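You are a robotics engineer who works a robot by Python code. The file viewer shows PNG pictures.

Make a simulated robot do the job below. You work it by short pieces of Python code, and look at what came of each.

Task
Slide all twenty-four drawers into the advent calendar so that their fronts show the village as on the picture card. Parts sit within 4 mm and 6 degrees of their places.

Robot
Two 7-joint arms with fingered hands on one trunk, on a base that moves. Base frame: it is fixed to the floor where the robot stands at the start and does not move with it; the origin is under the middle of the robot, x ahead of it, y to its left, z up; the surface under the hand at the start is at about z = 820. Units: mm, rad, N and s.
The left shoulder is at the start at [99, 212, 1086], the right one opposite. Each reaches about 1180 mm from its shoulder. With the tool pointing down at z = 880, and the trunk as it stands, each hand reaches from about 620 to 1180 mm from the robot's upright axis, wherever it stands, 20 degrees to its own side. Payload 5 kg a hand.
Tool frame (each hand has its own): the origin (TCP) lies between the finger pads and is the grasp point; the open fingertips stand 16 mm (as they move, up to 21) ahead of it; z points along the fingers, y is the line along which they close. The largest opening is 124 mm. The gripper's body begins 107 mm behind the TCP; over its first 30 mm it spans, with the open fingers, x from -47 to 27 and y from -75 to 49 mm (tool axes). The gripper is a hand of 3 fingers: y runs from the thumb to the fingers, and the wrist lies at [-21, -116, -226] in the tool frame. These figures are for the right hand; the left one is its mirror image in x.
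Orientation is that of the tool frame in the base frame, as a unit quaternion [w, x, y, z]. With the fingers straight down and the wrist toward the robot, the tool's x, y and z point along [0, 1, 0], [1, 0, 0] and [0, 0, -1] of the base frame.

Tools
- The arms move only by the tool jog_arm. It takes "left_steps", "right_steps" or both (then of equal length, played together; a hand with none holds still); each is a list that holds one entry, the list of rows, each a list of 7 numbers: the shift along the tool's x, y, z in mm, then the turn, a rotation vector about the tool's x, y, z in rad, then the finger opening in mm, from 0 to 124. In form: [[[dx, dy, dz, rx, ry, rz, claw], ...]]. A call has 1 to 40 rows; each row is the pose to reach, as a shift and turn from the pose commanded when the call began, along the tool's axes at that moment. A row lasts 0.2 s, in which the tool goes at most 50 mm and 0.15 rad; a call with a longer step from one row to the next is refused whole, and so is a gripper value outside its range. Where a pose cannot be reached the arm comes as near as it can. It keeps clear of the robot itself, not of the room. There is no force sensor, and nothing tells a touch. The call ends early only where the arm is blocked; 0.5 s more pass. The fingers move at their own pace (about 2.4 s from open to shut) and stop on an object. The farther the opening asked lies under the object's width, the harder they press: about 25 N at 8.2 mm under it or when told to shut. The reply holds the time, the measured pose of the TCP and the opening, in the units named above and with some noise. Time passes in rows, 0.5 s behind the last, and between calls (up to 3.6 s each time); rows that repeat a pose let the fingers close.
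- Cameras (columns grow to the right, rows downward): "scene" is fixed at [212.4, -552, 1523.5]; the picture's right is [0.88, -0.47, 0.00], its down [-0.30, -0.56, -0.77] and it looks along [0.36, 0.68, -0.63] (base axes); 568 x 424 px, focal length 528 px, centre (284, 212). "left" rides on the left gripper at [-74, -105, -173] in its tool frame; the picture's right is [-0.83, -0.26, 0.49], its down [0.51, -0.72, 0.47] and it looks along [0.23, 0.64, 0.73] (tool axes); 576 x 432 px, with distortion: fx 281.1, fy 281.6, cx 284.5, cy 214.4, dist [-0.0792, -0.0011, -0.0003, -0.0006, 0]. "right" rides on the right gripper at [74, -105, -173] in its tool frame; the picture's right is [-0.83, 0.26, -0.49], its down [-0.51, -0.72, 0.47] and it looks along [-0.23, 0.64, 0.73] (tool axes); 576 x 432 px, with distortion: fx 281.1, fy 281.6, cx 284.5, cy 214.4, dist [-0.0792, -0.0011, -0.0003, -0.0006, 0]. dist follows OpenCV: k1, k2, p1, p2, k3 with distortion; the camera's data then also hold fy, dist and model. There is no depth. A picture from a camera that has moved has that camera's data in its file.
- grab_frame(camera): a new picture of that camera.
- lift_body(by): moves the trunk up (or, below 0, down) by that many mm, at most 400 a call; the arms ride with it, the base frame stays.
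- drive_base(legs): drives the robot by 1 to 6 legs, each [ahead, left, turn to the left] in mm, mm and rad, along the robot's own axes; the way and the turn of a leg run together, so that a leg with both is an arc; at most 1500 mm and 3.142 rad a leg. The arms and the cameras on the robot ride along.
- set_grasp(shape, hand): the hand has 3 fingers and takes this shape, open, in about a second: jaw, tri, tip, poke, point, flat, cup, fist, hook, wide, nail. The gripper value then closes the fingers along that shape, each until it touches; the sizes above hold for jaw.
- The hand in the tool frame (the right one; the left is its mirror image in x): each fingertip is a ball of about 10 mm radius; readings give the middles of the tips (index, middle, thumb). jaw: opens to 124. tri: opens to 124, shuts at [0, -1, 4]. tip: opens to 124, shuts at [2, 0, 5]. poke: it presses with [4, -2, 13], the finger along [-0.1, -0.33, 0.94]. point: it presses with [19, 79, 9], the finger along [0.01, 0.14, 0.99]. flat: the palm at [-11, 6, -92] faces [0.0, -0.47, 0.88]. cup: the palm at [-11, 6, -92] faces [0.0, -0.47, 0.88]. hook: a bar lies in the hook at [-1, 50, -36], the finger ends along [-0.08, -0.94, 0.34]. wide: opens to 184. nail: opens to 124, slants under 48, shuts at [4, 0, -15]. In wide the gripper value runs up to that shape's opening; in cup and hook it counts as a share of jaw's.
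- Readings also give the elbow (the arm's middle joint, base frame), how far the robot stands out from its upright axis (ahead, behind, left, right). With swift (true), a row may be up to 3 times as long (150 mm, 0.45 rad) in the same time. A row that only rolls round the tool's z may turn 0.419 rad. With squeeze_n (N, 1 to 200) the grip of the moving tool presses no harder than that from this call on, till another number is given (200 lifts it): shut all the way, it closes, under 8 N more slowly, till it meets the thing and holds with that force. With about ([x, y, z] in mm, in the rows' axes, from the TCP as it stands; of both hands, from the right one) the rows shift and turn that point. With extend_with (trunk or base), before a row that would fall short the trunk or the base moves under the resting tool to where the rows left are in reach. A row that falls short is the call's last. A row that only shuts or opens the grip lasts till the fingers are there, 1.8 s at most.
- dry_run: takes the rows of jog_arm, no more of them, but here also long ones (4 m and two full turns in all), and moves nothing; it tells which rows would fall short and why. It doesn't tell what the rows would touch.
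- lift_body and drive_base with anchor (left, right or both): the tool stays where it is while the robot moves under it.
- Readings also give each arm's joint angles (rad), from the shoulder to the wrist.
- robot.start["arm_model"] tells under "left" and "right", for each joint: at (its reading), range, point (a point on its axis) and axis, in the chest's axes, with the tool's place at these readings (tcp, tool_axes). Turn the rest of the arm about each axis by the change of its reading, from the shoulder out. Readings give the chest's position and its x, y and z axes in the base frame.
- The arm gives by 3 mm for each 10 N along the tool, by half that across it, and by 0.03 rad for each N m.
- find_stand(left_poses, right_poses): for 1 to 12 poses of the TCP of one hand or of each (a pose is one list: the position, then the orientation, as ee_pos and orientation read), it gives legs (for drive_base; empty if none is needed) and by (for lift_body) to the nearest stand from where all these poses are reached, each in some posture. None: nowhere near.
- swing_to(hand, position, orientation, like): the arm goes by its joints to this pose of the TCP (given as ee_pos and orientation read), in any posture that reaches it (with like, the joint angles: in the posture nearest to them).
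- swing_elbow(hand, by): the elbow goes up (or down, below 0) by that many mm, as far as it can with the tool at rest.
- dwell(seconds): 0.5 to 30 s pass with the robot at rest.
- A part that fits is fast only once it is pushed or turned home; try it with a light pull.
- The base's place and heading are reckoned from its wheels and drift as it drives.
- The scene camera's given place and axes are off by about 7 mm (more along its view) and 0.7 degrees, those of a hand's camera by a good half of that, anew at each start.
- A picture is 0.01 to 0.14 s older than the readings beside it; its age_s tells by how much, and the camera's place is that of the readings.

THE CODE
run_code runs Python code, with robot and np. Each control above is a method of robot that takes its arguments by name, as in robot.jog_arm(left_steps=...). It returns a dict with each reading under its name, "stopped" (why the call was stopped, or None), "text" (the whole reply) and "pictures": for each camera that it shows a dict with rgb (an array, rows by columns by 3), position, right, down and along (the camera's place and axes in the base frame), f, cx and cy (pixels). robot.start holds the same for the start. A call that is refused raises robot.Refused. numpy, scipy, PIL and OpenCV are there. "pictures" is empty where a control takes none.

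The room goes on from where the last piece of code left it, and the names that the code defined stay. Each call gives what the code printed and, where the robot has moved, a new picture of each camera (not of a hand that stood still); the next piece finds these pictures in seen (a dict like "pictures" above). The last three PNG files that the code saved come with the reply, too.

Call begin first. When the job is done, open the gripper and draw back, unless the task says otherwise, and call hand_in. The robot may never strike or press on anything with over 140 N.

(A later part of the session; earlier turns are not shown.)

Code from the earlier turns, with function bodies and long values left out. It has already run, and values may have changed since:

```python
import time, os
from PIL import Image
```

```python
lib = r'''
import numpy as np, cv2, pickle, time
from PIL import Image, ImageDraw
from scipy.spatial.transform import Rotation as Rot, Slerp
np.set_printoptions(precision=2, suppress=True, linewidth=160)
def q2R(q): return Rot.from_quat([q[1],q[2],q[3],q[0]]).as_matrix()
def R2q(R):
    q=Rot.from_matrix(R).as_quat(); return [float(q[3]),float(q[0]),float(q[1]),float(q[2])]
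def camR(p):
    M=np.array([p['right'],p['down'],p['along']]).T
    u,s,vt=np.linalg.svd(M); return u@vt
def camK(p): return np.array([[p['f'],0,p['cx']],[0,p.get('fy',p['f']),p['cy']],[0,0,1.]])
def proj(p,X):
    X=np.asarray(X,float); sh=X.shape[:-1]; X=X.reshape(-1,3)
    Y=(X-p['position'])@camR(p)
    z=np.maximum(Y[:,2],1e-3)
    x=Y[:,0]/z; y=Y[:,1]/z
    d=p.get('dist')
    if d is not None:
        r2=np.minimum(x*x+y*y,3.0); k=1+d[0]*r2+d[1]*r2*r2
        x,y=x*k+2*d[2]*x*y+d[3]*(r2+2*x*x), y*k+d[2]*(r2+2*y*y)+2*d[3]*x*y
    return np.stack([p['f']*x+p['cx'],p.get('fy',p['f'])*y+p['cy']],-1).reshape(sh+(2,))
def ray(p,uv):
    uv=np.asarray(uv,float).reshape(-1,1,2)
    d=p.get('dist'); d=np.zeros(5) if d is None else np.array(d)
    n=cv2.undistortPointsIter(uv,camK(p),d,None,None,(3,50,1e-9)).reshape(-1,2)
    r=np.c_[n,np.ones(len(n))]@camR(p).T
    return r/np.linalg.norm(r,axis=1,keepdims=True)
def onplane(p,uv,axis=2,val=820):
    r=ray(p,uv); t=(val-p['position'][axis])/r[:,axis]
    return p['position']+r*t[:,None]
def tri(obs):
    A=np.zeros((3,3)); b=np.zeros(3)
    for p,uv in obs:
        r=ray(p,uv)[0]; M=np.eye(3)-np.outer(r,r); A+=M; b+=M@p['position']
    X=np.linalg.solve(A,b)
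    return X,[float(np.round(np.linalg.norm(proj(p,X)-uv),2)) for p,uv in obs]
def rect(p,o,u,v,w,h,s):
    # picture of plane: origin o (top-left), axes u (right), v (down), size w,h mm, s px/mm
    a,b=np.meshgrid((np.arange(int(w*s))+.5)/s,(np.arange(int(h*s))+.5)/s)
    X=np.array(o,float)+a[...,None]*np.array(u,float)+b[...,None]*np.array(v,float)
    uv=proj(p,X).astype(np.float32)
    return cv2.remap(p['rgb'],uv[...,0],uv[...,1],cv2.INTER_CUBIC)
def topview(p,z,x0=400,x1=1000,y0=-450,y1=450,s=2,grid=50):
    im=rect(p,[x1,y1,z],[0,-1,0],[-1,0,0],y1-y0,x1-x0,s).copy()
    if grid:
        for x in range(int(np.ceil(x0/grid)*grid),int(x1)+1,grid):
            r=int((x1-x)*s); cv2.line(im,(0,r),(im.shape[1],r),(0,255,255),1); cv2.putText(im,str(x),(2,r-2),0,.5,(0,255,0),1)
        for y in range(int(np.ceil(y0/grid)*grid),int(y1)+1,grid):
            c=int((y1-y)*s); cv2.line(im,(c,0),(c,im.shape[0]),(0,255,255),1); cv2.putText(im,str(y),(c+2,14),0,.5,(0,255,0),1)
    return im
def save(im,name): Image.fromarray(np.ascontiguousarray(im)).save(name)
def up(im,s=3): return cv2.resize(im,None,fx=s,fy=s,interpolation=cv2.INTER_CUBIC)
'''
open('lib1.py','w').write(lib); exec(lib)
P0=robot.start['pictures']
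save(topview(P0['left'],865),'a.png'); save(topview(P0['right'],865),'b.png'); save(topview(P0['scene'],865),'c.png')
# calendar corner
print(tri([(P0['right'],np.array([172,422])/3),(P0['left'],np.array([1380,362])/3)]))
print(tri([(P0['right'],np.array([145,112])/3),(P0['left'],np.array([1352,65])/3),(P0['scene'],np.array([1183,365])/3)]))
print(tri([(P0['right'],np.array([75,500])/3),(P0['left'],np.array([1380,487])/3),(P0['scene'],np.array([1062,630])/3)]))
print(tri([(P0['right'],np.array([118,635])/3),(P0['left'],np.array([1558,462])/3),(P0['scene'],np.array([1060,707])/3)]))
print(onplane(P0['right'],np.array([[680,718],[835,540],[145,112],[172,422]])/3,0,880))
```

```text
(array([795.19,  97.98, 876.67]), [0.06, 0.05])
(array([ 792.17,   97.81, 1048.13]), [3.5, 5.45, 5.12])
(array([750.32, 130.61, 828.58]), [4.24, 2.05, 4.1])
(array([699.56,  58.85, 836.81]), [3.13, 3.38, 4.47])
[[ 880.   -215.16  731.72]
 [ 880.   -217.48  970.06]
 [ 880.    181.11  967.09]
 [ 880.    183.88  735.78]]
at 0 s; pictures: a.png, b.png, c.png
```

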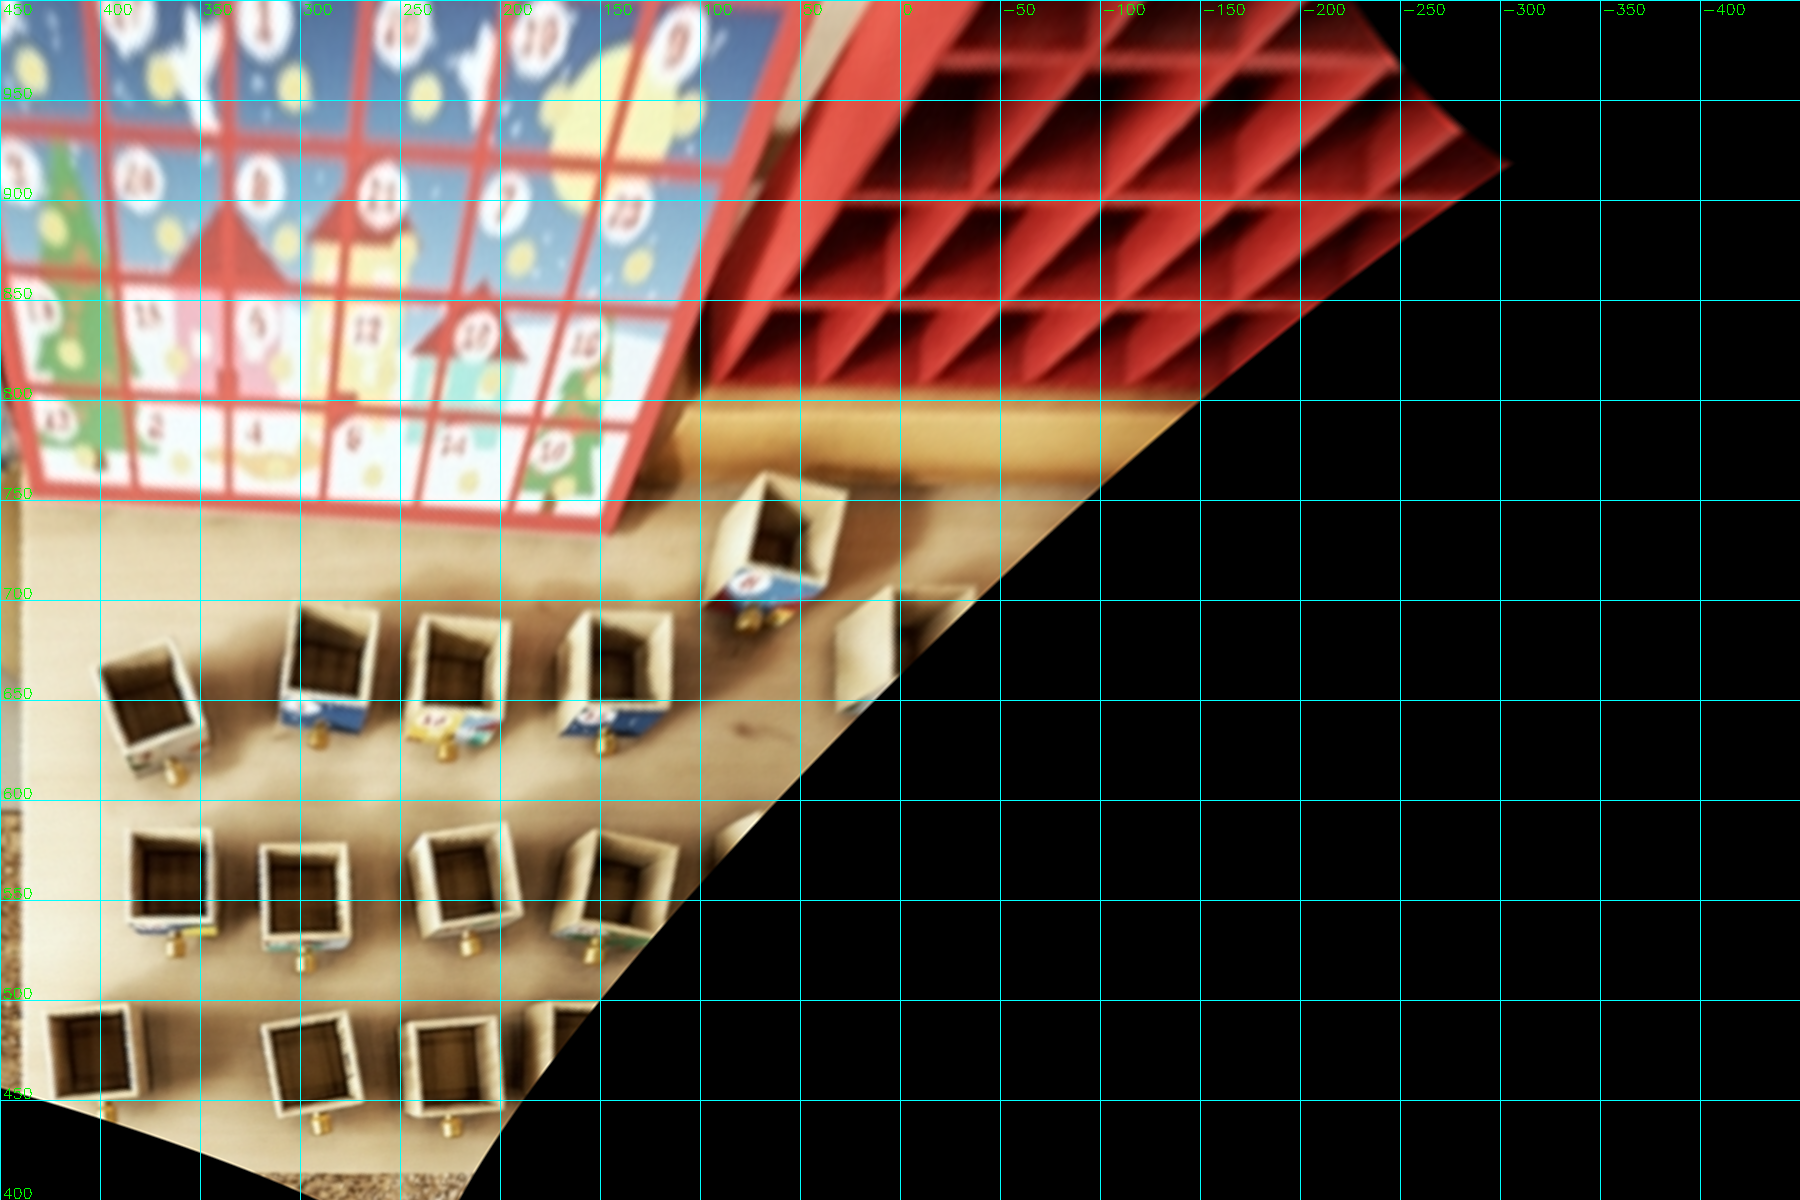

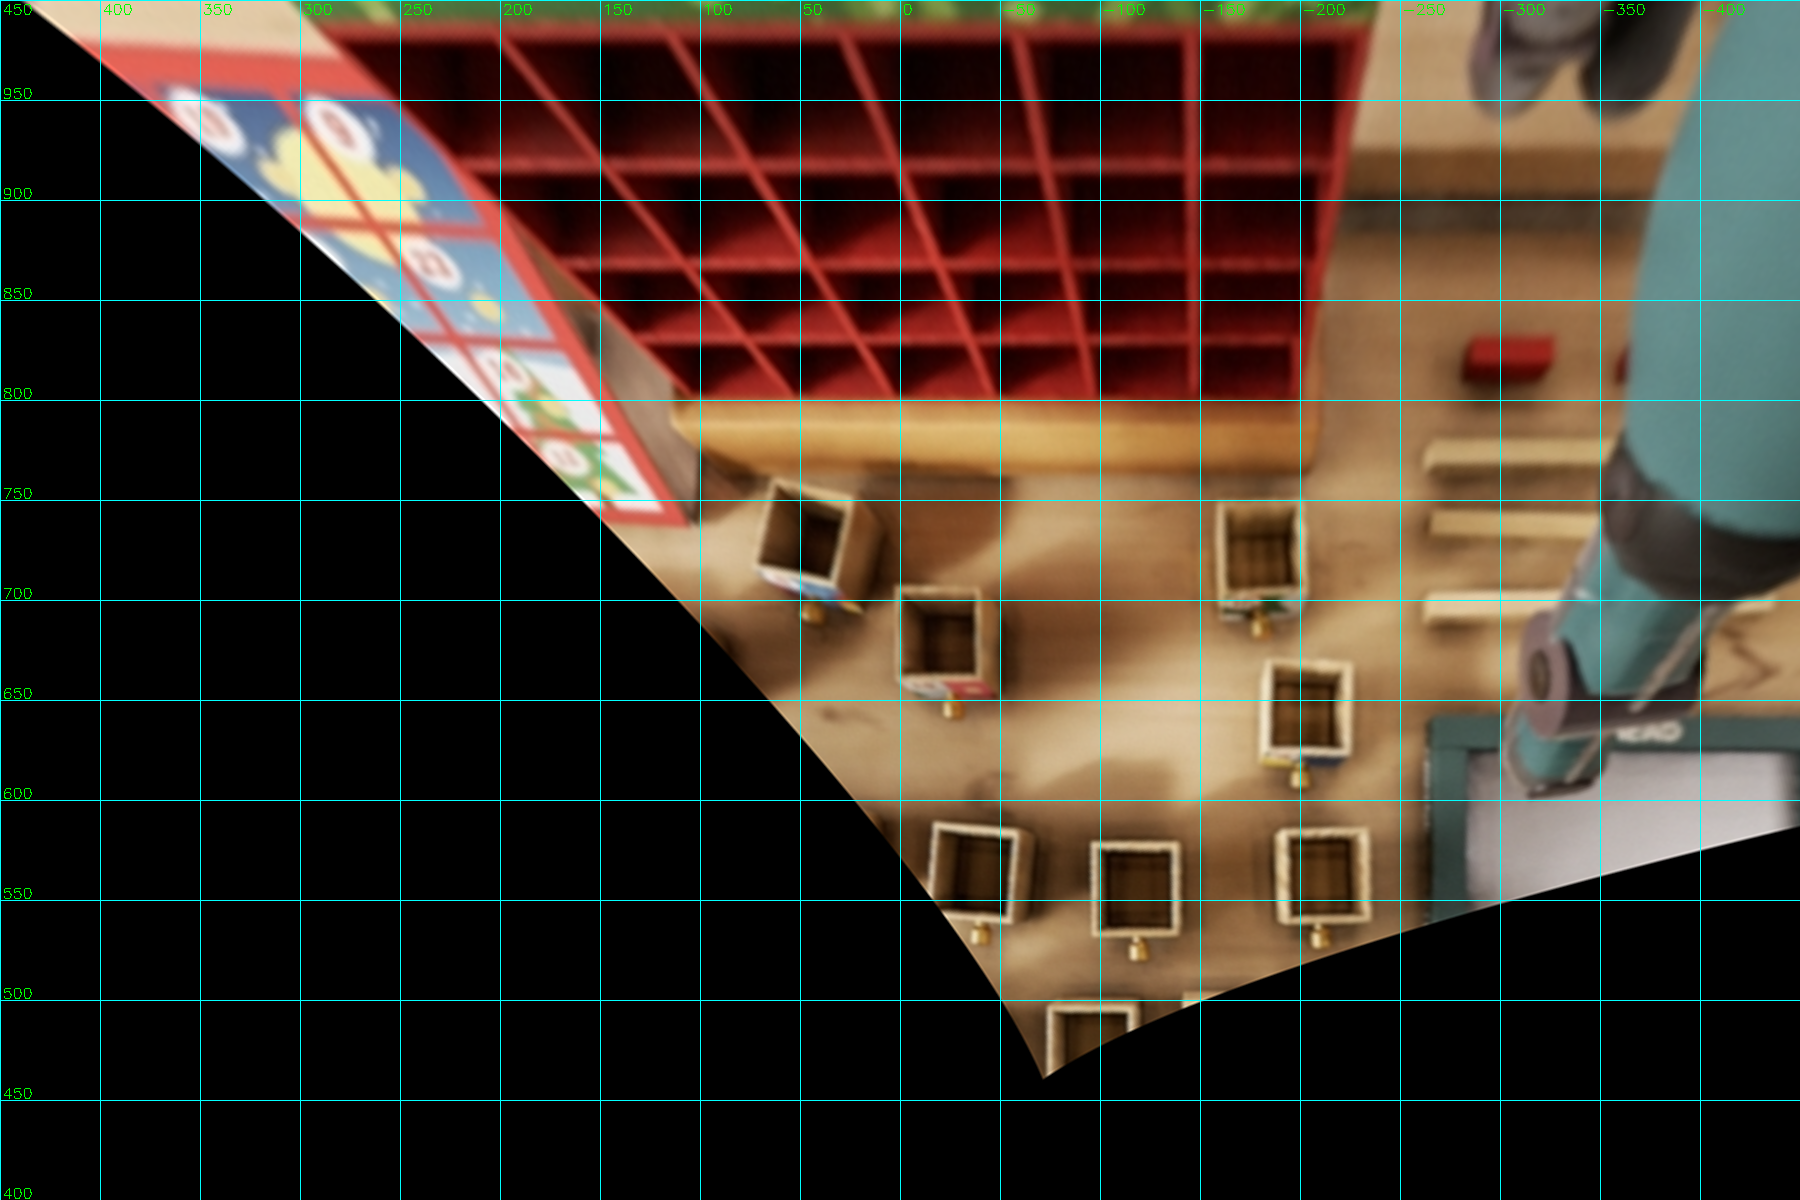

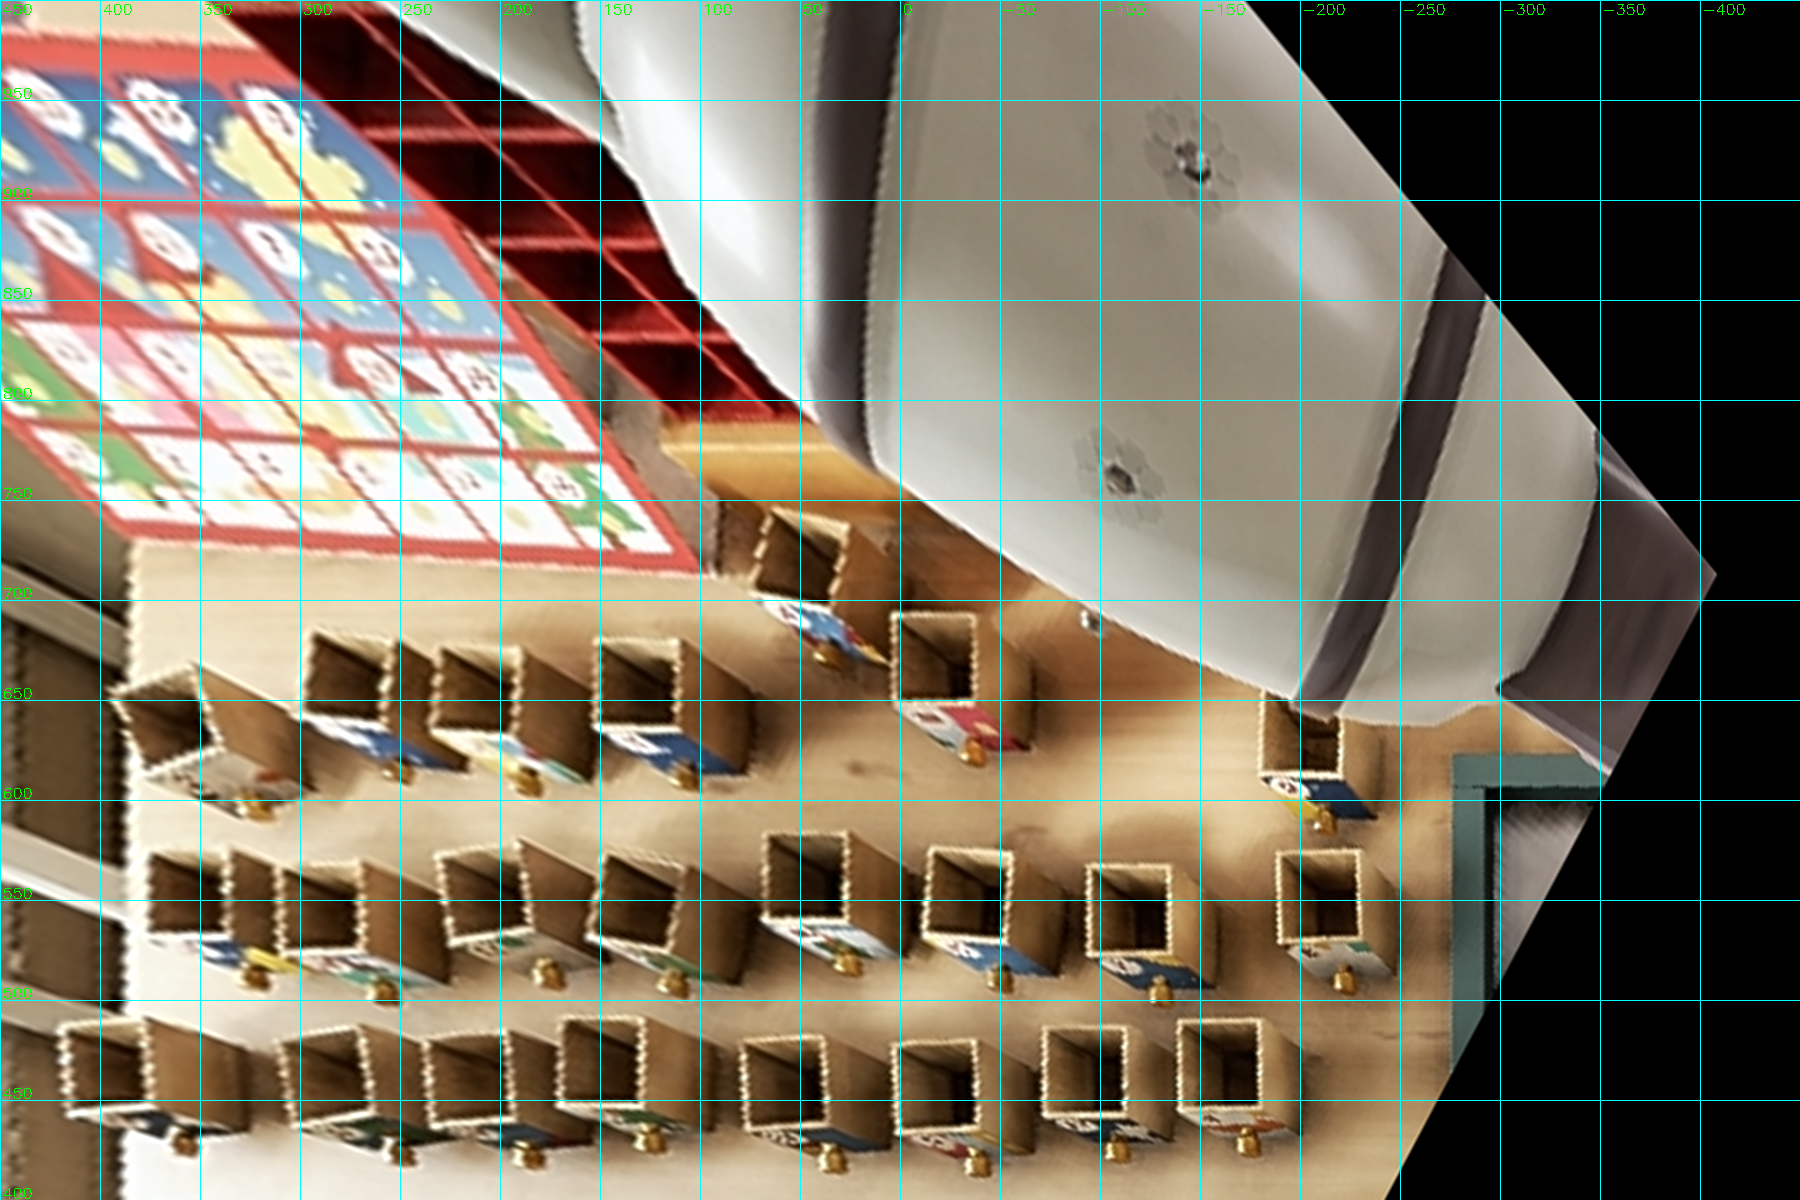

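```python
lib = r'''
from scipy.optimize import least_squares
AM=robot.start['arm_model']
def fk(h,q,chest=None,links=False):
    m=AM[h]; R=np.eye(3); t=np.zeros(3); pts=[]
    for i in range(7):
        a=np.array(m['axis'][i]); a=a/np.linalg.norm(a); p=np.array(m['point'][i])
        pts.append(R@p+t)
        Ri=Rot.from_rotvec(a*(q[i]-m['at'][i])).as_matrix()
        t=t+R@(p-Ri@p); R=R@Ri
    P=R@np.array(m['tcp'])+t; T=R@np.array(m['tool_axes']).T
    if chest is not None:
        c,C=chest; P=c+C@P; T=C@T; pts=[c+C@p for p in pts]
    return (P,T,np.array(pts)) if links else (P,T)
def chest_of(r): return np.array(r['chest position']),np.array(r['chest axes']).T
def ik(h,P,T,chest,q0,w=1.0):
    rg=np.array(AM[h]['range'])
    def f(q):
        p,t=fk(h,q,chest)
        return np.r_[p-P,300*Rot.from_matrix(t@T.T).as_rotvec(),w*((q-rg.mean(1))/(rg[:,1]-rg[:,0])*2)**3]
    s=least_squares(f,np.clip(q0,rg[:,0]+.01,rg[:,1]-.01),bounds=(rg[:,0],rg[:,1]),max_nfev=60)
    return s.x,np.linalg.norm(s.fun[:6]),np.min(np.minimum(s.x-rg[:,0],rg[:,1]-s.x))
def toolR(pitch,yaw=0,ysign=-1,roll=0):
    # fingers forward, pitched down by pitch (deg); tool y along ysign*Y ; yaw about Z (deg)
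    th=np.radians(pitch); z=np.array([np.cos(th),0,-np.sin(th)]); y=np.array([0,ysign,0.]); x=np.cross(y,z)
    return Rot.from_euler('z',yaw,degrees=True).as_matrix()@Rot.from_euler('x',roll,degrees=True).as_matrix()@np.c_[x,y,z]
'''
open('lib2.py','w').write(lib); exec(lib)
S=robot.start; ch=chest_of(S)
for h in ('left','right'):
    print(fk(h,S[h+'_joint angles'],ch,True))
t0=time.time()
tests=[(455,405,850),(455,100,850),(455,-163,850),(640,375,850),(620,-203,850),(780,75,905),(780,-175,905),(780,75,1040),(780,-175,1040)]
for back in (0,200):
  for h,ys in (('right',-1),('right',1),('left',1),('left',-1)):
    print('back',back,h,ys)
    for P in tests:
        best=None
        for k in range(3):
            q0=np.array(S[h+'_joint angles']) if k==0 else np.array([np.random.uniform(*r) for r in AM[h]['range']])
            r=ik(h,np.array(P)+[back,0,0],toolR(40,0,ys),ch,q0)
            if best is None or (r[1]<1 and (best[1]>=1 or r[2]>best[2])) or (best[1]>=1 and r[1]<best[1]): best=r
        print('  ',P,best[0],round(best[1],1),round(best[2],2),fk(h,best[0],ch,True)[2][3].round())
print(time.time()-t0)
```

```text
(array([ 570.82,  393.83, 1105.9 ]), array([[-0.,  1.,  0.],
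       [ 1.,  0.,  0.],
       [ 0.,  0., -1.]]), array([[  99.05,  127.5 , 1085.5 ],
       [  99.05,  211.3 , 1085.5 ],
       [ 140.2 ,  345.72, 1056.64],
       [ 261.11,  657.37, 1015.02],
       [ 338.92,  597.3 , 1122.77],
       [ 454.86,  415.03, 1331.36],
       [ 488.05,  415.06, 1287.44]]))
(array([ 657.18, -221.48, 1106.45]), array([[-0.,  1.,  0.],
       [ 1.,  0., -0.],
       [-0.,  0., -1.]]), array([[  99.05, -128.4 , 1085.5 ],
       [  99.05, -212.1 , 1085.5 ],
       [ 189.77, -321.96, 1067.57],
       [ 424.01, -563.15, 1049.39],
       [ 482.9 , -470.95, 1145.81],
       [ 541.38, -242.76, 1331.94],
       [ 574.45, -242.76, 1288.05]]))
back 0 right -1
   (455, 405, 850) [ 2.37 -0.4  -1.76  1.76 -1.8   2.01  0.73] 125.4 0.0 [ 521.    7. 1149.]
   (455, 100, 850) [ 2.63 -0.32 -1.99  2.23 -1.48  1.92  1.17] 0.0 0.08 [ 509.  -31. 1256.]
   (455, -163, 850) [ 2.53  0.1  -2.25  2.51 -1.71  2.01  1.23] 73.8 0.0 [ 560. -231. 1219.]
   (640, 375, 850) [ 2.31 -0.4  -1.85  1.44 -2.01  2.01  0.43] 54.6 0.0 [ 524.    7. 1123.]
   (620, -203, 850) [ 2.6   0.58 -2.31  2.47 -2.25  1.92  0.63] 0.0 0.04 [ 491. -451. 1225.]
   (780, 75, 905) [ 2.59  0.03 -2.09  1.77 -1.94  1.81  0.4 ] 0.0 0.2 [ 549. -193. 1251.]
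   (780, -175, 905) [ 2.54  0.6  -2.08  2.1  -2.28  1.83  0.22] 0.0 0.18 [ 495. -455. 1206.]
   (780, 75, 1040) [ 2.75  0.08 -1.97  1.76 -1.84  1.87  0.24] 0.0 0.14 [ 516. -218. 1322.]
   (780, -175, 1040) [ 2.68  0.64 -1.93  2.09 -2.15  1.89  0.04] 0.0 0.11 [ 462. -473. 1259.]
back 0 right 1
   (455, 405, 850) [ 1.75 -0.21 -1.53  2.04  0.22 -1.6   0.12] 0.0 0.19 [514. -76. 888.]
   (455, 100, 850) [ 1.4   0.27 -1.18  2.51 -2.86  1.68  2.86] 61.3 0.0 [ 437. -310.  759.]
   (455, -163, 850) [ 1.1   1.56 -0.76  2.51 -1.66  0.36  2.03] 107.6 0.0 [ 136. -690. 1071.]
   (640, 375, 850) [ 1.72 -0.04 -1.34  1.85  0.32 -1.29 -0.16] 0.0 0.36 [ 526. -159.  874.]
   (620, -203, 850) [ 1.22  1.34 -0.73  2.44  1.02 -0.64 -0.72] 0.0 0.07 [ 195. -673.  991.]
   (780, 75, 905) [ 2.53  0.57 -2.    2.02 -2.51  0.57 -2.89] 0.0 0.11 [ 501. -443. 1208.]
   (780, -175, 905) [-0.39  2.12  0.85  2.08  1.12 -0.24 -0.45] 0.0 0.43 [ 344. -606. 1209.]
   (780, 75, 1040) [-0.54  2.53  1.36  1.99  1.07 -0.67 -0.12] 0.0 0.04 [ 481. -459. 1238.]
   (780, -175, 1040) [ 1.55  0.74 -0.4   2.05 -1.91  1.35  2.15] 0.0 0.46 [ 408. -523.  890.]
back 0 left 1
   (455, 405, 850) [ 0.49  0.65 -0.05  2.51  2.79  1.87 -1.05] 136.9 0.0 [ 80. 500. 703.]
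   (455, 100, 850) [ 2.7  -0.11 -2.24  2.51 -1.59  1.79  1.27] 39.6 0.0 [ 525.  130. 1291.]
   (455, -163, 850) [ 0.55 -0.4  -1.17  2.1  -1.62 -2.01  1.94] 15.2 0.0 [ 79.  -6. 658.]
   (640, 375, 850) [ 1.45  1.23 -1.06  2.47  0.25 -1.91  2.83] 0.0 0.04 [249. 652. 969.]
   (620, -203, 850) [ 0.92 -0.4  -0.95  1.84 -1.26 -2.01  2.06] 28.3 0.0 [241.  -2. 680.]
   (780, 75, 905) [ 2.58  0.35 -2.1   2.   -2.12  1.82  0.34] 0.0 0.18 [ 533.  348. 1237.]
   (780, -175, 905) [ 1.28 -0.4  -0.73  1.58 -1.   -2.01  2.07] 10.4 0.0 [382.   2. 759.]
   (780, 75, 1040) [ 2.78  0.38 -2.03  1.99  1.18 -1.83 -2.95] 0.0 0.05 [ 488.  361. 1323.]
   (780, -175, 1040) [ 1.44 -0.4  -0.69  1.65 -0.98 -2.01  1.92] 52.0 0.0 [430.   3. 807.]
back 0 left -1
   (455, 405, 850) [ 1.24  2.17 -1.21  2.47  0.29  0.33 -0.09] 0.0 0.05 [ -30.  624. 1293.]
   (455, 100, 850) [ 2.72  1.2  -2.42  2.51  0.71 -0.29 -0.14] 121.5 0.0 [ 282.  649. 1159.]
   (455, -163, 850) [ 2.25  0.21 -1.83  2.51  0.38 -1.46  0.61] 19.2 0.0 [ 574.  276. 1099.]
   (640, 375, 850) [ 0.39  1.12  0.34  2.21  1.6  -0.91 -1.49] 0.0 0.3 [ 86. 648. 886.]
   (620, -203, 850) [ 1.8   0.34 -1.39  2.22  0.41 -1.27 -0.05] 0.0 0.29 [527. 339. 910.]
   (780, 75, 905) [ 1.63  0.83 -0.91  2.1   1.   -0.95 -0.74] 0.0 0.42 [400. 545. 917.]
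   (780, -175, 905) [ 1.85  0.38 -1.21  1.92  0.67 -1.07 -0.37] 0.0 0.6 [532. 356. 938.]
   (780, 75, 1040) [ 1.91  0.83 -0.94  2.06  1.19 -1.07 -0.69] 0.0 0.45 [ 436.  543. 1006.]
   (780, -175, 1040) [ 2.32  0.42 -1.46  1.89  0.97 -0.94 -0.18] 0.0 0.63 [ 547.  374. 1144.]
back 200 right -1
   (455, 405, 850) [ 2.25 -0.4  -1.8   1.38 -2.13  2.01  0.35] 70.5 0.0 [ 526.    7. 1098.]
   (455, 100, 850) [ 2.59 -0.11 -2.12  1.95 -1.79  1.85  0.72] 0.0 0.16 [ 543. -128. 1248.]
   (455, -163, 850) [ 2.6   0.47 -2.28  2.36 -2.19  1.87  0.62] 0.0 0.14 [ 512. -406. 1234.]
   (640, 375, 850) [ 2.01 -0.4  -1.57  0.98 -2.69  1.95 -0.11] 45.5 0.0 [ 518.    8. 1006.]
   (620, -203, 850) [ 1.06 -0.06 -0.24  2.   -0.79 -1.69  1.72] 0.0 0.32 [ 331. -175.  667.]
   (780, 75, 905) [ 2.38 -0.01 -1.99  1.18 -2.19  1.66 -0.04] 0.0 0.34 [ 572. -172. 1157.]
   (780, -175, 905) [ 2.31  0.49 -1.85  1.53 -2.46  1.64 -0.17] 0.0 0.36 [ 535. -408. 1125.]
   (780, 75, 1040) [ 2.53 -0.   -1.92  1.17 -2.11  1.71 -0.17] 0.0 0.29 [ 556. -178. 1229.]
   (780, -175, 1040) [ 2.37  0.51 -1.64  1.52 -2.45  1.76 -0.37] 0.0 0.24 [ 528. -414. 1156.]
back 200 right 1
   (455, 405, 850) [ 2.39 -0.12 -1.88  1.76 -2.59  0.95 -2.6 ] 0.0 0.27 [ 564. -122. 1161.]
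   (455, 100, 850) [ 1.69  0.57 -1.24  2.28  0.51 -1.15 -0.23] 0.0 0.23 [ 473. -442.  891.]
   (455, -163, 850) [ 0.94  0.78 -0.24  2.38 -2.14  1.17  2.13] 0.0 0.13 [ 238. -541.  765.]
   (640, 375, 850) [ 2.43 -0.1  -2.03  1.39 -2.44  0.53 -2.77] 0.0 0.23 [ 564. -134. 1177.]
   (620, -203, 850) [ 1.77  1.08 -1.2   1.95  1.31 -0.6  -1.02] 0.0 0.56 [ 336. -619.  992.]
   (780, 75, 905) [ 1.84  0.37 -1.04  1.43  1.02 -0.87 -0.94] 0.0 0.77 [ 534. -354.  941.]
   (780, -175, 905) [-0.7   2.36  1.15  1.49 -1.04  0.33  1.65] 0.0 0.2 [ 456. -524. 1159.]
   (780, 75, 1040) [ 2.92  0.14 -2.57  1.4  -2.58 -0.16 -2.32] 0.0 0.0 [ 477. -257. 1378.]
   (780, -175, 1040) [-0.51  2.38  1.14  1.45 -0.95  0.48  1.69] 0.0 0.18 [ 441. -518. 1226.]
back 200 left 1
   (455, 405, 850) [ 1.18  1.22 -0.74  2.42  0.21 -1.84  2.71] 0.0 0.09 [218. 653. 940.]
   (455, 100, 850) [ 0.81 -0.21 -0.5   2.29 -1.11 -1.81  1.67] 0.0 0.2 [214.  97. 634.]
   (455, -163, 850) [ 0.97 -0.4  -0.86  1.83 -1.24 -2.01  2.01] 8.5 0.0 [262.  -1. 687.]
   (640, 375, 850) [ 1.07  0.09  0.04  1.98 -0.55 -1.55  1.58] 0.0 0.45 [335. 256. 670.]
   (620, -203, 850) [ 1.36 -0.39 -0.78  1.36 -0.85 -1.99  2.27] 0.0 0.01 [408.   7. 780.]
   (780, 75, 905) [ 1.47 -0.1  -0.43  1.44 -0.69 -1.73  2.  ] 0.0 0.28 [473. 148. 792.]
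   (780, -175, 905) [ 1.96 -0.22 -1.25  0.91  0.11 -1.87  2.69] 0.0 0.14 [549.  76. 988.]
   (780, 75, 1040) [ 1.65 -0.15 -0.37  1.43 -0.7  -1.83  1.86] 0.0 0.17 [517. 128. 866.]
   (780, -175, 1040) [ 2.09 -0.25 -1.11  0.89  0.07 -1.94  2.53] 0.0 0.07 [ 554.   63. 1051.]
back 200 left -1
   (455, 405, 850) [ 1.71  1.66 -1.28  2.13  2.12 -0.44 -1.83] 0.0 0.38 [  96.  691. 1099.]
   (455, 100, 850) [-0.47  2.15  0.82  2.4   0.29 -0.5   0.36] 0.0 0.12 [ 363.  597. 1193.]
   (455, -163, 850) [ 1.75  0.43 -1.31  2.21  0.46 -1.19 -0.16] 0.0 0.31 [506. 381. 897.]
   (640, 375, 850) [ 1.26  1.06 -0.46  1.74  1.62 -0.9  -1.59] 0.0 0.78 [271. 620. 903.]
   (620, -203, 850) [ 1.8   0.31 -1.25  1.76  0.62 -0.96 -0.41] 0.0 0.71 [532. 325. 914.]
   (780, 75, 905) [ 1.76  0.57 -0.91  1.5   1.2  -0.9  -1.16] 0.0 0.97 [486. 445. 926.]
   (780, -175, 905) [ 1.91  0.22 -1.15  1.32  0.94 -0.83 -0.82] 0.0 0.62 [558. 283. 964.]
   (780, 75, 1040) [ 1.94  0.55 -0.89  1.47  1.27 -1.04 -1.12] 0.0 0.95 [513. 437. 998.]
   (780, -175, 1040) [ 2.07  0.19 -1.09  1.29  1.06 -0.96 -0.84] 0.0 0.59 [ 573.  271. 1041.]
39.732494592666626
at 0 s; pictures: none, as the robot has not moved
```

```python
lib = r'''
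ST={'r':robot.start}
CMD={}; GRIP={'left':124.,'right':124.}
def upd(r):
    if 'left_ee_pos' in r: ST['r']=r
    return r
def meas(h,r=None):
    r=r or ST['r']; return np.array(r[h+'_ee_pos'],float),q2R(r[h+'_orientation'])
def sync(h): CMD[h]=meas(h)
def mkrows(h,wps,step=40,astep=0.12):
    # wps: list of (P,T,grip[,step]); None keeps
    P0,T0=CMD[h]; P,T,g=P0,T0,GRIP[h]; out=[]
    for w in wps:
        P1=P if w[0] is None else np.array(w[0],float); T1=T if w[1] is None else w[1]; g1=g if w[2] is None else w[2]
        st=w[3] if len(w)>3 else step
        rv=Rot.from_matrix(T.T@T1).as_rotvec()
        n=max(1,int(np.ceil(max(np.linalg.norm(P1-P)/st,np.linalg.norm(rv)/astep)-1e-9)))
        for i in range(1,n+1):
            out.append((P+(P1-P)*i/n,T@Rot.from_rotvec(rv*i/n).as_matrix(),g1))
        P,T,g=P1,T1,g1
    return out
def rel(h,poses):
    P0,T0=CMD[h]
    return [[float(v) for v in np.r_[T0.T@(P-P0),Rot.from_matrix(T0.T@T).as_rotvec(),g]] for P,T,g in poses]
class Stop(Exception): pass
def go(h,wps,step=40,astep=0.12,verbose=False,**kw):
    poses=mkrows(h,wps,step,astep)
    while poses:
        part,poses=poses[:40],poses[40:]
        r=upd(robot.jog_arm(**{h+'_steps':[rel(h,part)]},**kw))
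        CMD[h]=(part[-1][0],part[-1][1]); GRIP[h]=part[-1][2]
        P,T=meas(h); e=P-CMD[h][0]; ea=Rot.from_matrix(T@CMD[h][1].T).as_rotvec()
        if verbose: print(h,'at',P,'err',e,np.degrees(ea),'gap',r[h+'_finger_gap'])
        if r['stopped']:
            print('STOPPED',r['stopped'],'err',e); sync(h); raise Stop(r['stopped'])
    return r
def dry(h,wps):
    poses=mkrows(h,wps,1e4,1.0)
    return robot.dry_run(**{h+'_steps':[rel(h,poses)]})
def swing(h,P,T,like=None):
    kw={} if like is None else {'like':[float(v) for v in like]}
    r=upd(robot.swing_to(hand=h,position=[float(v) for v in P],orientation=R2q(T),**kw))
    if r['stopped']: print('STOPPED',r['stopped']); sync(h); raise Stop(r['stopped'])
    CMD[h]=(np.array(P,float),T); return r
def state():
    r=ST['r']
    for k in r:
        if k not in('text','pictures','arm_model'): print(k,r[k])
'''
open('lib3.py','w').write(lib); exec(lib)
print(tri([(P0['scene'],np.array([627,200])/3),(P0['left'],np.array([360,1052])/3)]))
r=robot.grab_frame(camera='left'); print(r.keys(), r['text'])
L=[]
for i in range(6):
    r=upd(robot.dwell(seconds=0.5)); L.append(r['left_ee_pos']+r['right_ee_pos']+r['left_orientation']+r['robot x, y, heading']+r['chest position'])
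with np.printoptions(precision=3): print(np.array(L))
L=[]
for i in range(6):
    r=robot.grab_frame(camera='left'); p=r['pictures']['left']; L.append(np.r_[p['position'],p['along'],p['right']])
with np.printoptions(precision=4): print(np.array(L))
```

```text
(array([ 812.46, 1130.18,  740.11]), [1.68, 2.02])
dict_keys(['stopped', 'text', 'taken', 'pictures']) taken
[[ 570.6    393.5   1106.1    656.9   -221.5   1107.7      0.       0.707    0.708    0.      -2.8      0.1     -0.002   82.9     -0.4   1097.3  ]
 [ 570.6    393.5   1106.2    656.9   -221.5   1107.7      0.       0.707    0.708    0.      -2.8      0.1     -0.002   82.9     -0.4   1097.3  ]
 [ 570.6    393.5   1106.2    656.9   -221.5   1107.7      0.       0.707    0.708    0.      -2.8      0.1     -0.002   82.9     -0.4   1097.3  ]
 [ 570.6    393.5   1106.2    656.9   -221.5   1107.7      0.       0.707    0.708    0.      -2.8      0.1     -0.002   82.9     -0.4   1097.3  ]
 [ 570.6    393.5   1106.2    656.9   -221.5   1107.7      0.       0.707    0.708    0.      -2.8      0.1     -0.002   82.9     -0.4   1097.3  ]
 [ 570.6    393.5   1106.2    656.9   -221.5   1107.7      0.       0.707    0.708    0.      -2.8      0.1     -0.002   82.9     -0.4   1097.3  ]]
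[[ 465.4     320.     1281.2       0.6432    0.232    -0.7297   -0.2603   -0.83     -0.4934]
 [ 465.4     320.     1281.2       0.6432    0.232    -0.7297   -0.2603   -0.83     -0.4934]
 [ 465.4     320.     1281.2       0.6432    0.232    -0.7297   -0.2603   -0.83     -0.4934]
 [ 465.4     320.     1281.2       0.6432    0.232    -0.7297   -0.2603   -0.83     -0.4934]
 [ 465.4     320.     1281.2       0.6432    0.232    -0.7297   -0.2603   -0.83     -0.4934]
 [ 465.4     320.     1281.2       0.6432    0.232    -0.7297   -0.2603   -0.83     -0.4934]]
at 3 s; pictures: scene
```

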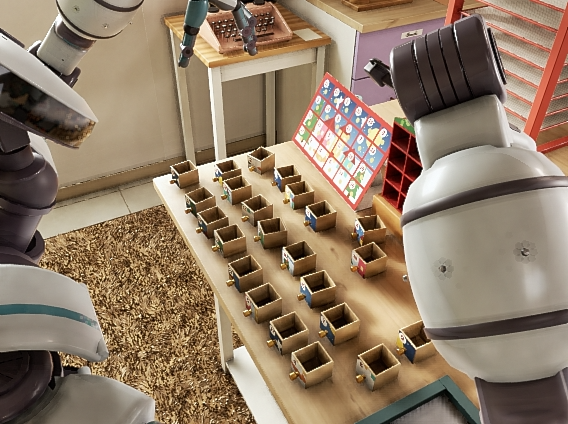

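```python
sync('left'); sync('right')
Rz=lambda a: Rot.from_euler('z',a,degrees=True).as_matrix()
Ry=lambda a: Rot.from_euler('y',a,degrees=True).as_matrix()
Rx=lambda a: Rot.from_euler('x',a,degrees=True).as_matrix()
Td=np.array([[0,1,0],[1,0,0],[0,0,-1.]]).T
for P,T in (([300,700,1000],Rz(120)@Td),([200,700,950],Rz(140)@Td),([350,600,950],Ry(70)@Td)):
    r=dry('left',[(P,T,None)]); print(r['text'])
```

```text
every row is in reach
left fingertips at the last pose, as now bent (base frame): [[273.0, 767.0, 996.0], [251.0, 754.0, 995.0], [337.0, 638.0, 998.0]]
every row is in reach
left fingertips at the last pose, as now bent (base frame): [[152.0, 754.0, 946.0], [136.0, 734.0, 945.0], [256.0, 655.0, 948.0]]
every row is in reach
left fingertips at the last pose, as now bent (base frame): [[371.0, 592.0, 882.0], [370.0, 617.0, 882.0], [324.0, 601.0, 1017.0]]
at 3 s; pictures: scene
```

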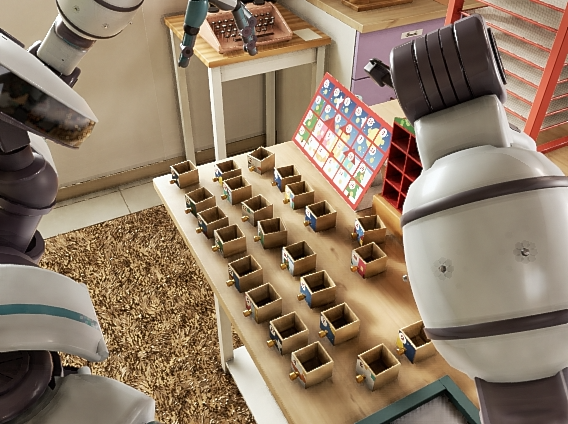

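```python
print(dry('left',[([450,520,1106],Td,None),([380,580,1080],Ry(85)@Td,None)])['text'])
r=go('left',[([450,520,1106],Td,None),([380,580,1080],Ry(85)@Td,None)],verbose=True)
print(r['text']); print(r['pictures'].keys())
```

```text
every row is in reach
left fingertips at the last pose, as now bent (base frame): [[383.0, 572.0, 1009.0], [382.0, 597.0, 1009.0], [372.0, 581.0, 1152.0]]
left at [ 380.8  580.3 1079.6] err [ 0.8  0.3 -0.4] [-0.24  0.3   0.22] gap 123.8
time: 7.8
left_ee_pos: [380.8, 580.3, 1079.6]
left_orientation: [-0.477, 0.52, 0.52, -0.481]
left_finger_gap: 123.8
left_shape: jaw
left_fingertips: [[-8.6, 71.3, 4.0], [16.1, 71.6, 5.5], [0.4, -72.4, 2.2]]
left_joint angles: [0.45, 2.302, -0.215, 1.751, 2.285, -1.955, -0.005]
left_elbow: [189.8, 569.5, 1388.6]
right_ee_pos: [656.6, -220.4, 1108.3]
right_orientation: [0.0, 0.707, 0.707, 0.0]
right_finger_gap: 123.5
right_shape: jaw
right_fingertips: [[8.8, 70.9, 4.4], [-16.0, 72.0, 5.2], [-0.3, -71.8, 1.8]]
right_joint angles: [2.007, 0.871, -0.7, 2.136, -1.936, 1.958, -2.18]
right_elbow: [423.7, -562.7, 1050.2]
left joints allow a turn about the tool's z of: [0.873, -1.222]
trunk travel left (down, up): [-275.0, 288.0]
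robot x, y, heading: [-2.7, 0.2, -0.002]
stands out: [753.0, 297.0, 677.0, 657.0]
chest position: [83.3, 0.1, 1097.5]
chest axes: [[0.8073, -0.0002, -0.5902], [-0.0001, 1.0, -0.0005], [0.5902, 0.0004, 0.8073]]
dict_keys([])
at 8 s; pictures: scene, left
```

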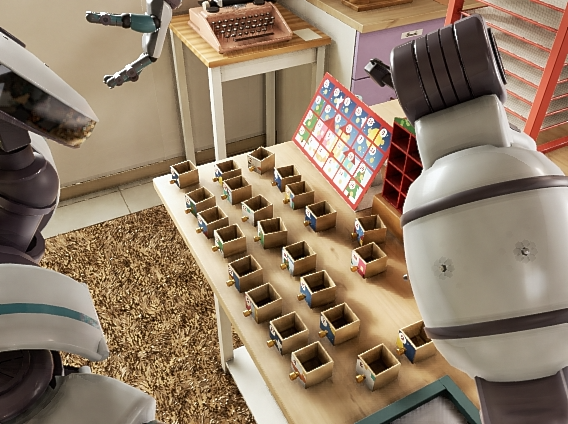

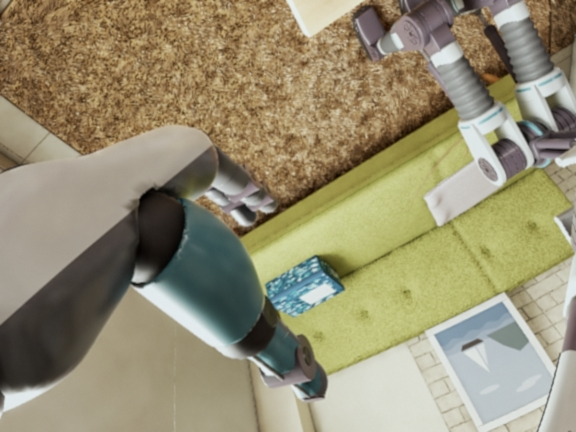

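```python
p=seen['left']
print(onplane(p,[[280,213],[400,137],[450,108],[540,62]],2,0))
print(onplane(p,[[280,230],[400,162],[450,130]],2,420))
save(up(p['rgb']),'a.png')
```

```text
[[-587.35  911.82    0.  ]
 [-574.37  109.92    0.  ]
 [-585.88 -193.2     0.  ]
 [-645.68 -766.59    0.  ]]
[[-273.65  822.38  420.  ]
 [-294.01  278.06  420.  ]
 [-285.65   64.7   420.  ]]
at 8 s; pictures: a.png
```

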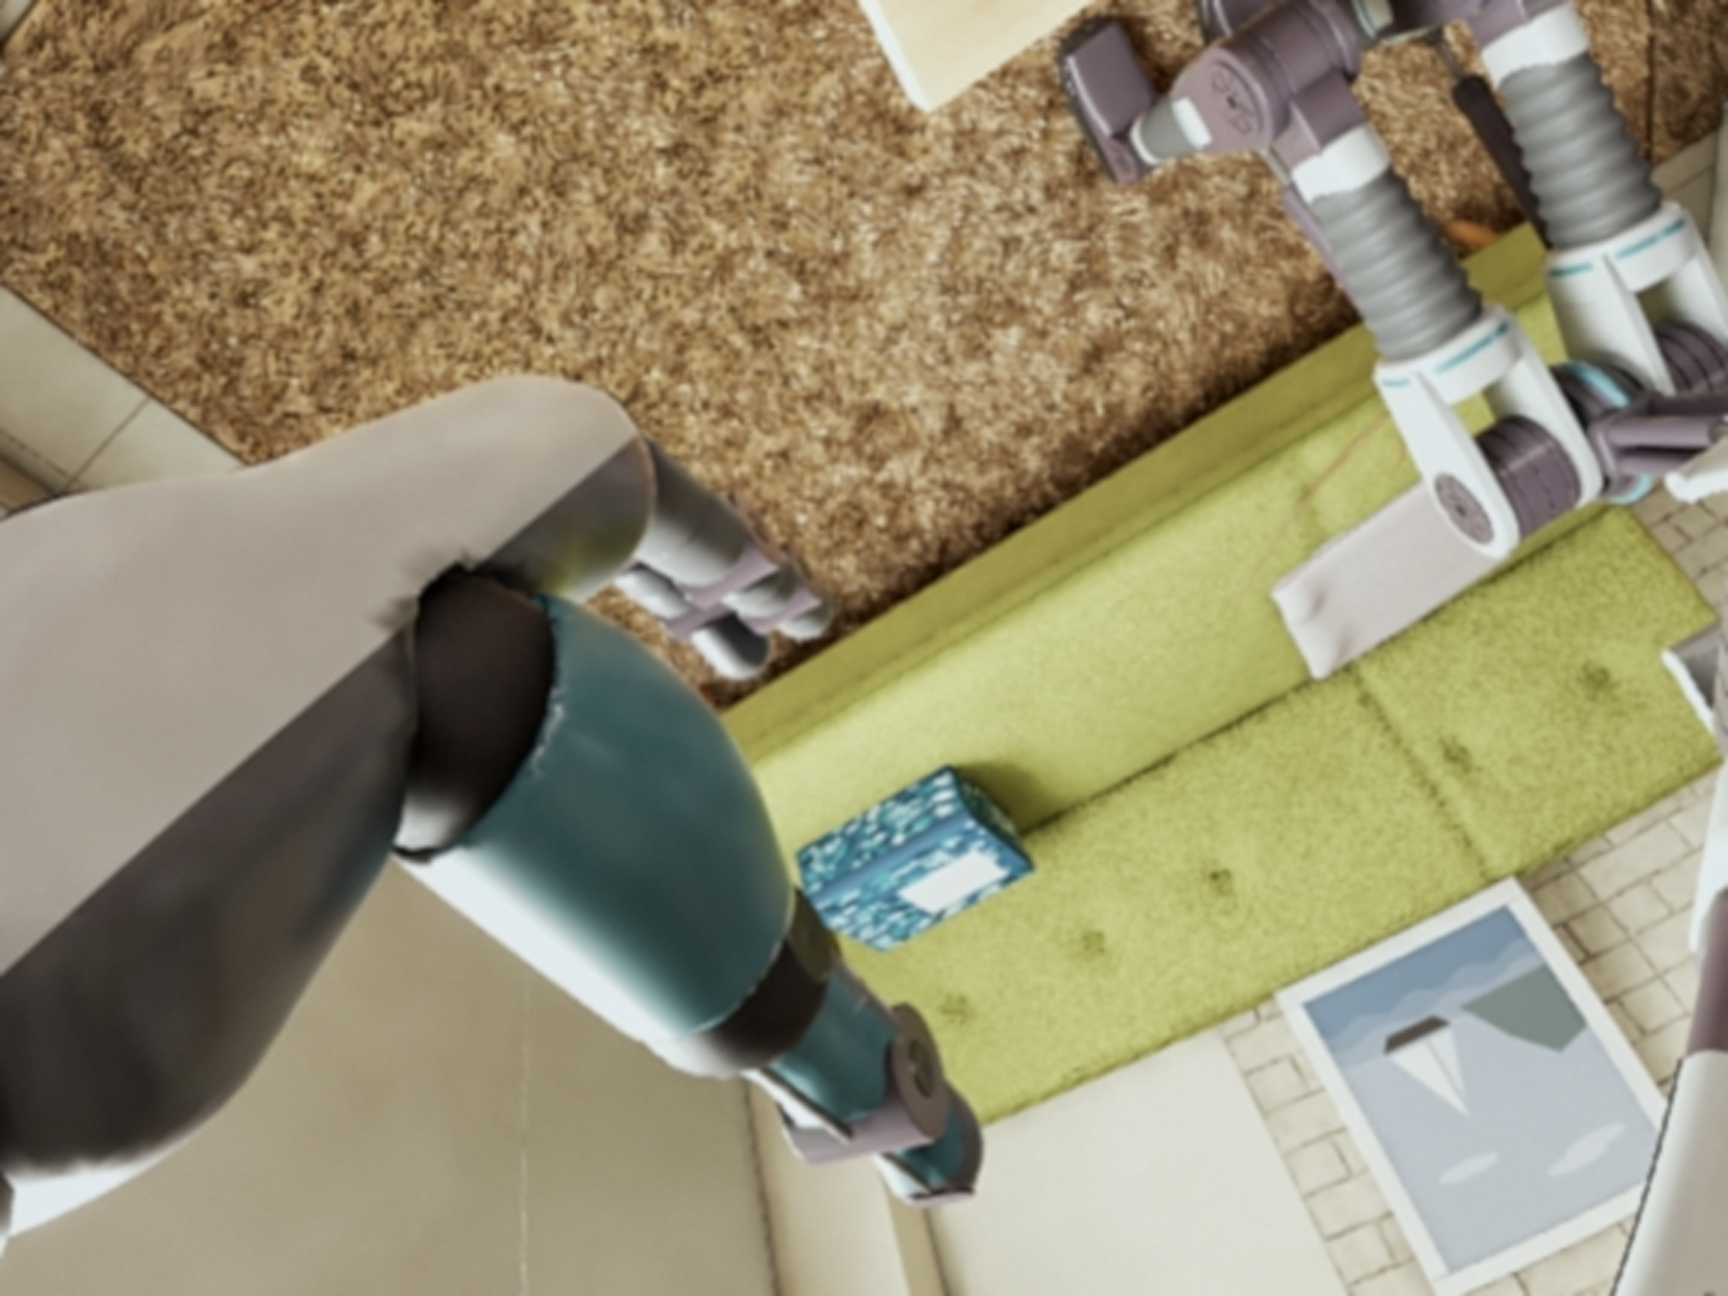

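```python
pA=seen['left']
r=upd(robot.lift_body(by=130)); print(r['text']); sync('left'); sync('right')
def grab(c):
    p=robot.grab_frame(camera=c)['pictures'][c]; p=dict(p); p['r']=ST['r']; p['cam']=c; return p
pB=grab('left')
sift=cv2.SIFT_create(contrastThreshold=0.01)
def feats(p):
    g=cv2.cvtColor(up(p['rgb'],2),cv2.COLOR_RGB2GRAY); k,d=sift.detectAndCompute(g,None); return (np.array([a.pt for a in k])+.5)/2-.5,d
save(up(pB['rgb']),'a.png')
```

```text
time: 10.0
left_ee_pos: [380.9, 580.1, 1209.9]
left_orientation: [-0.478, 0.524, 0.521, -0.476]
left_finger_gap: 123.8
left_shape: jaw
left_fingertips: [[-8.6, 71.3, 4.0], [16.1, 71.6, 5.5], [0.4, -72.4, 2.2]]
left_joint angles: [0.295, 2.262, -0.122, 1.698, 2.264, -2.009, 0.021]
left_elbow: [178.0, 584.8, 1492.8]
right_ee_pos: [657.7, -220.8, 1235.9]
right_orientation: [0.0, 0.707, 0.707, -0.001]
right_finger_gap: 123.5
right_shape: jaw
right_fingertips: [[8.8, 70.9, 4.4], [-16.0, 72.0, 5.2], [-0.3, -71.8, 1.8]]
right_joint angles: [1.99, 0.902, -0.829, 2.077, -1.906, 1.874, -2.185]
right_elbow: [395.5, -570.7, 1206.3]
trunk travel left (down, up): [-405.0, 158.0]
robot x, y, heading: [-2.7, 0.1, -0.002]
stands out: [754.0, 269.0, 683.0, 665.0]
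chest position: [61.4, 0.2, 1217.4]
chest axes: [[0.8705, -0.0001, -0.4922], [0.0, 1.0, -0.0001], [0.4922, 0.0, 0.8705]]
at 10 s; pictures: scene, right, left, a.png
```

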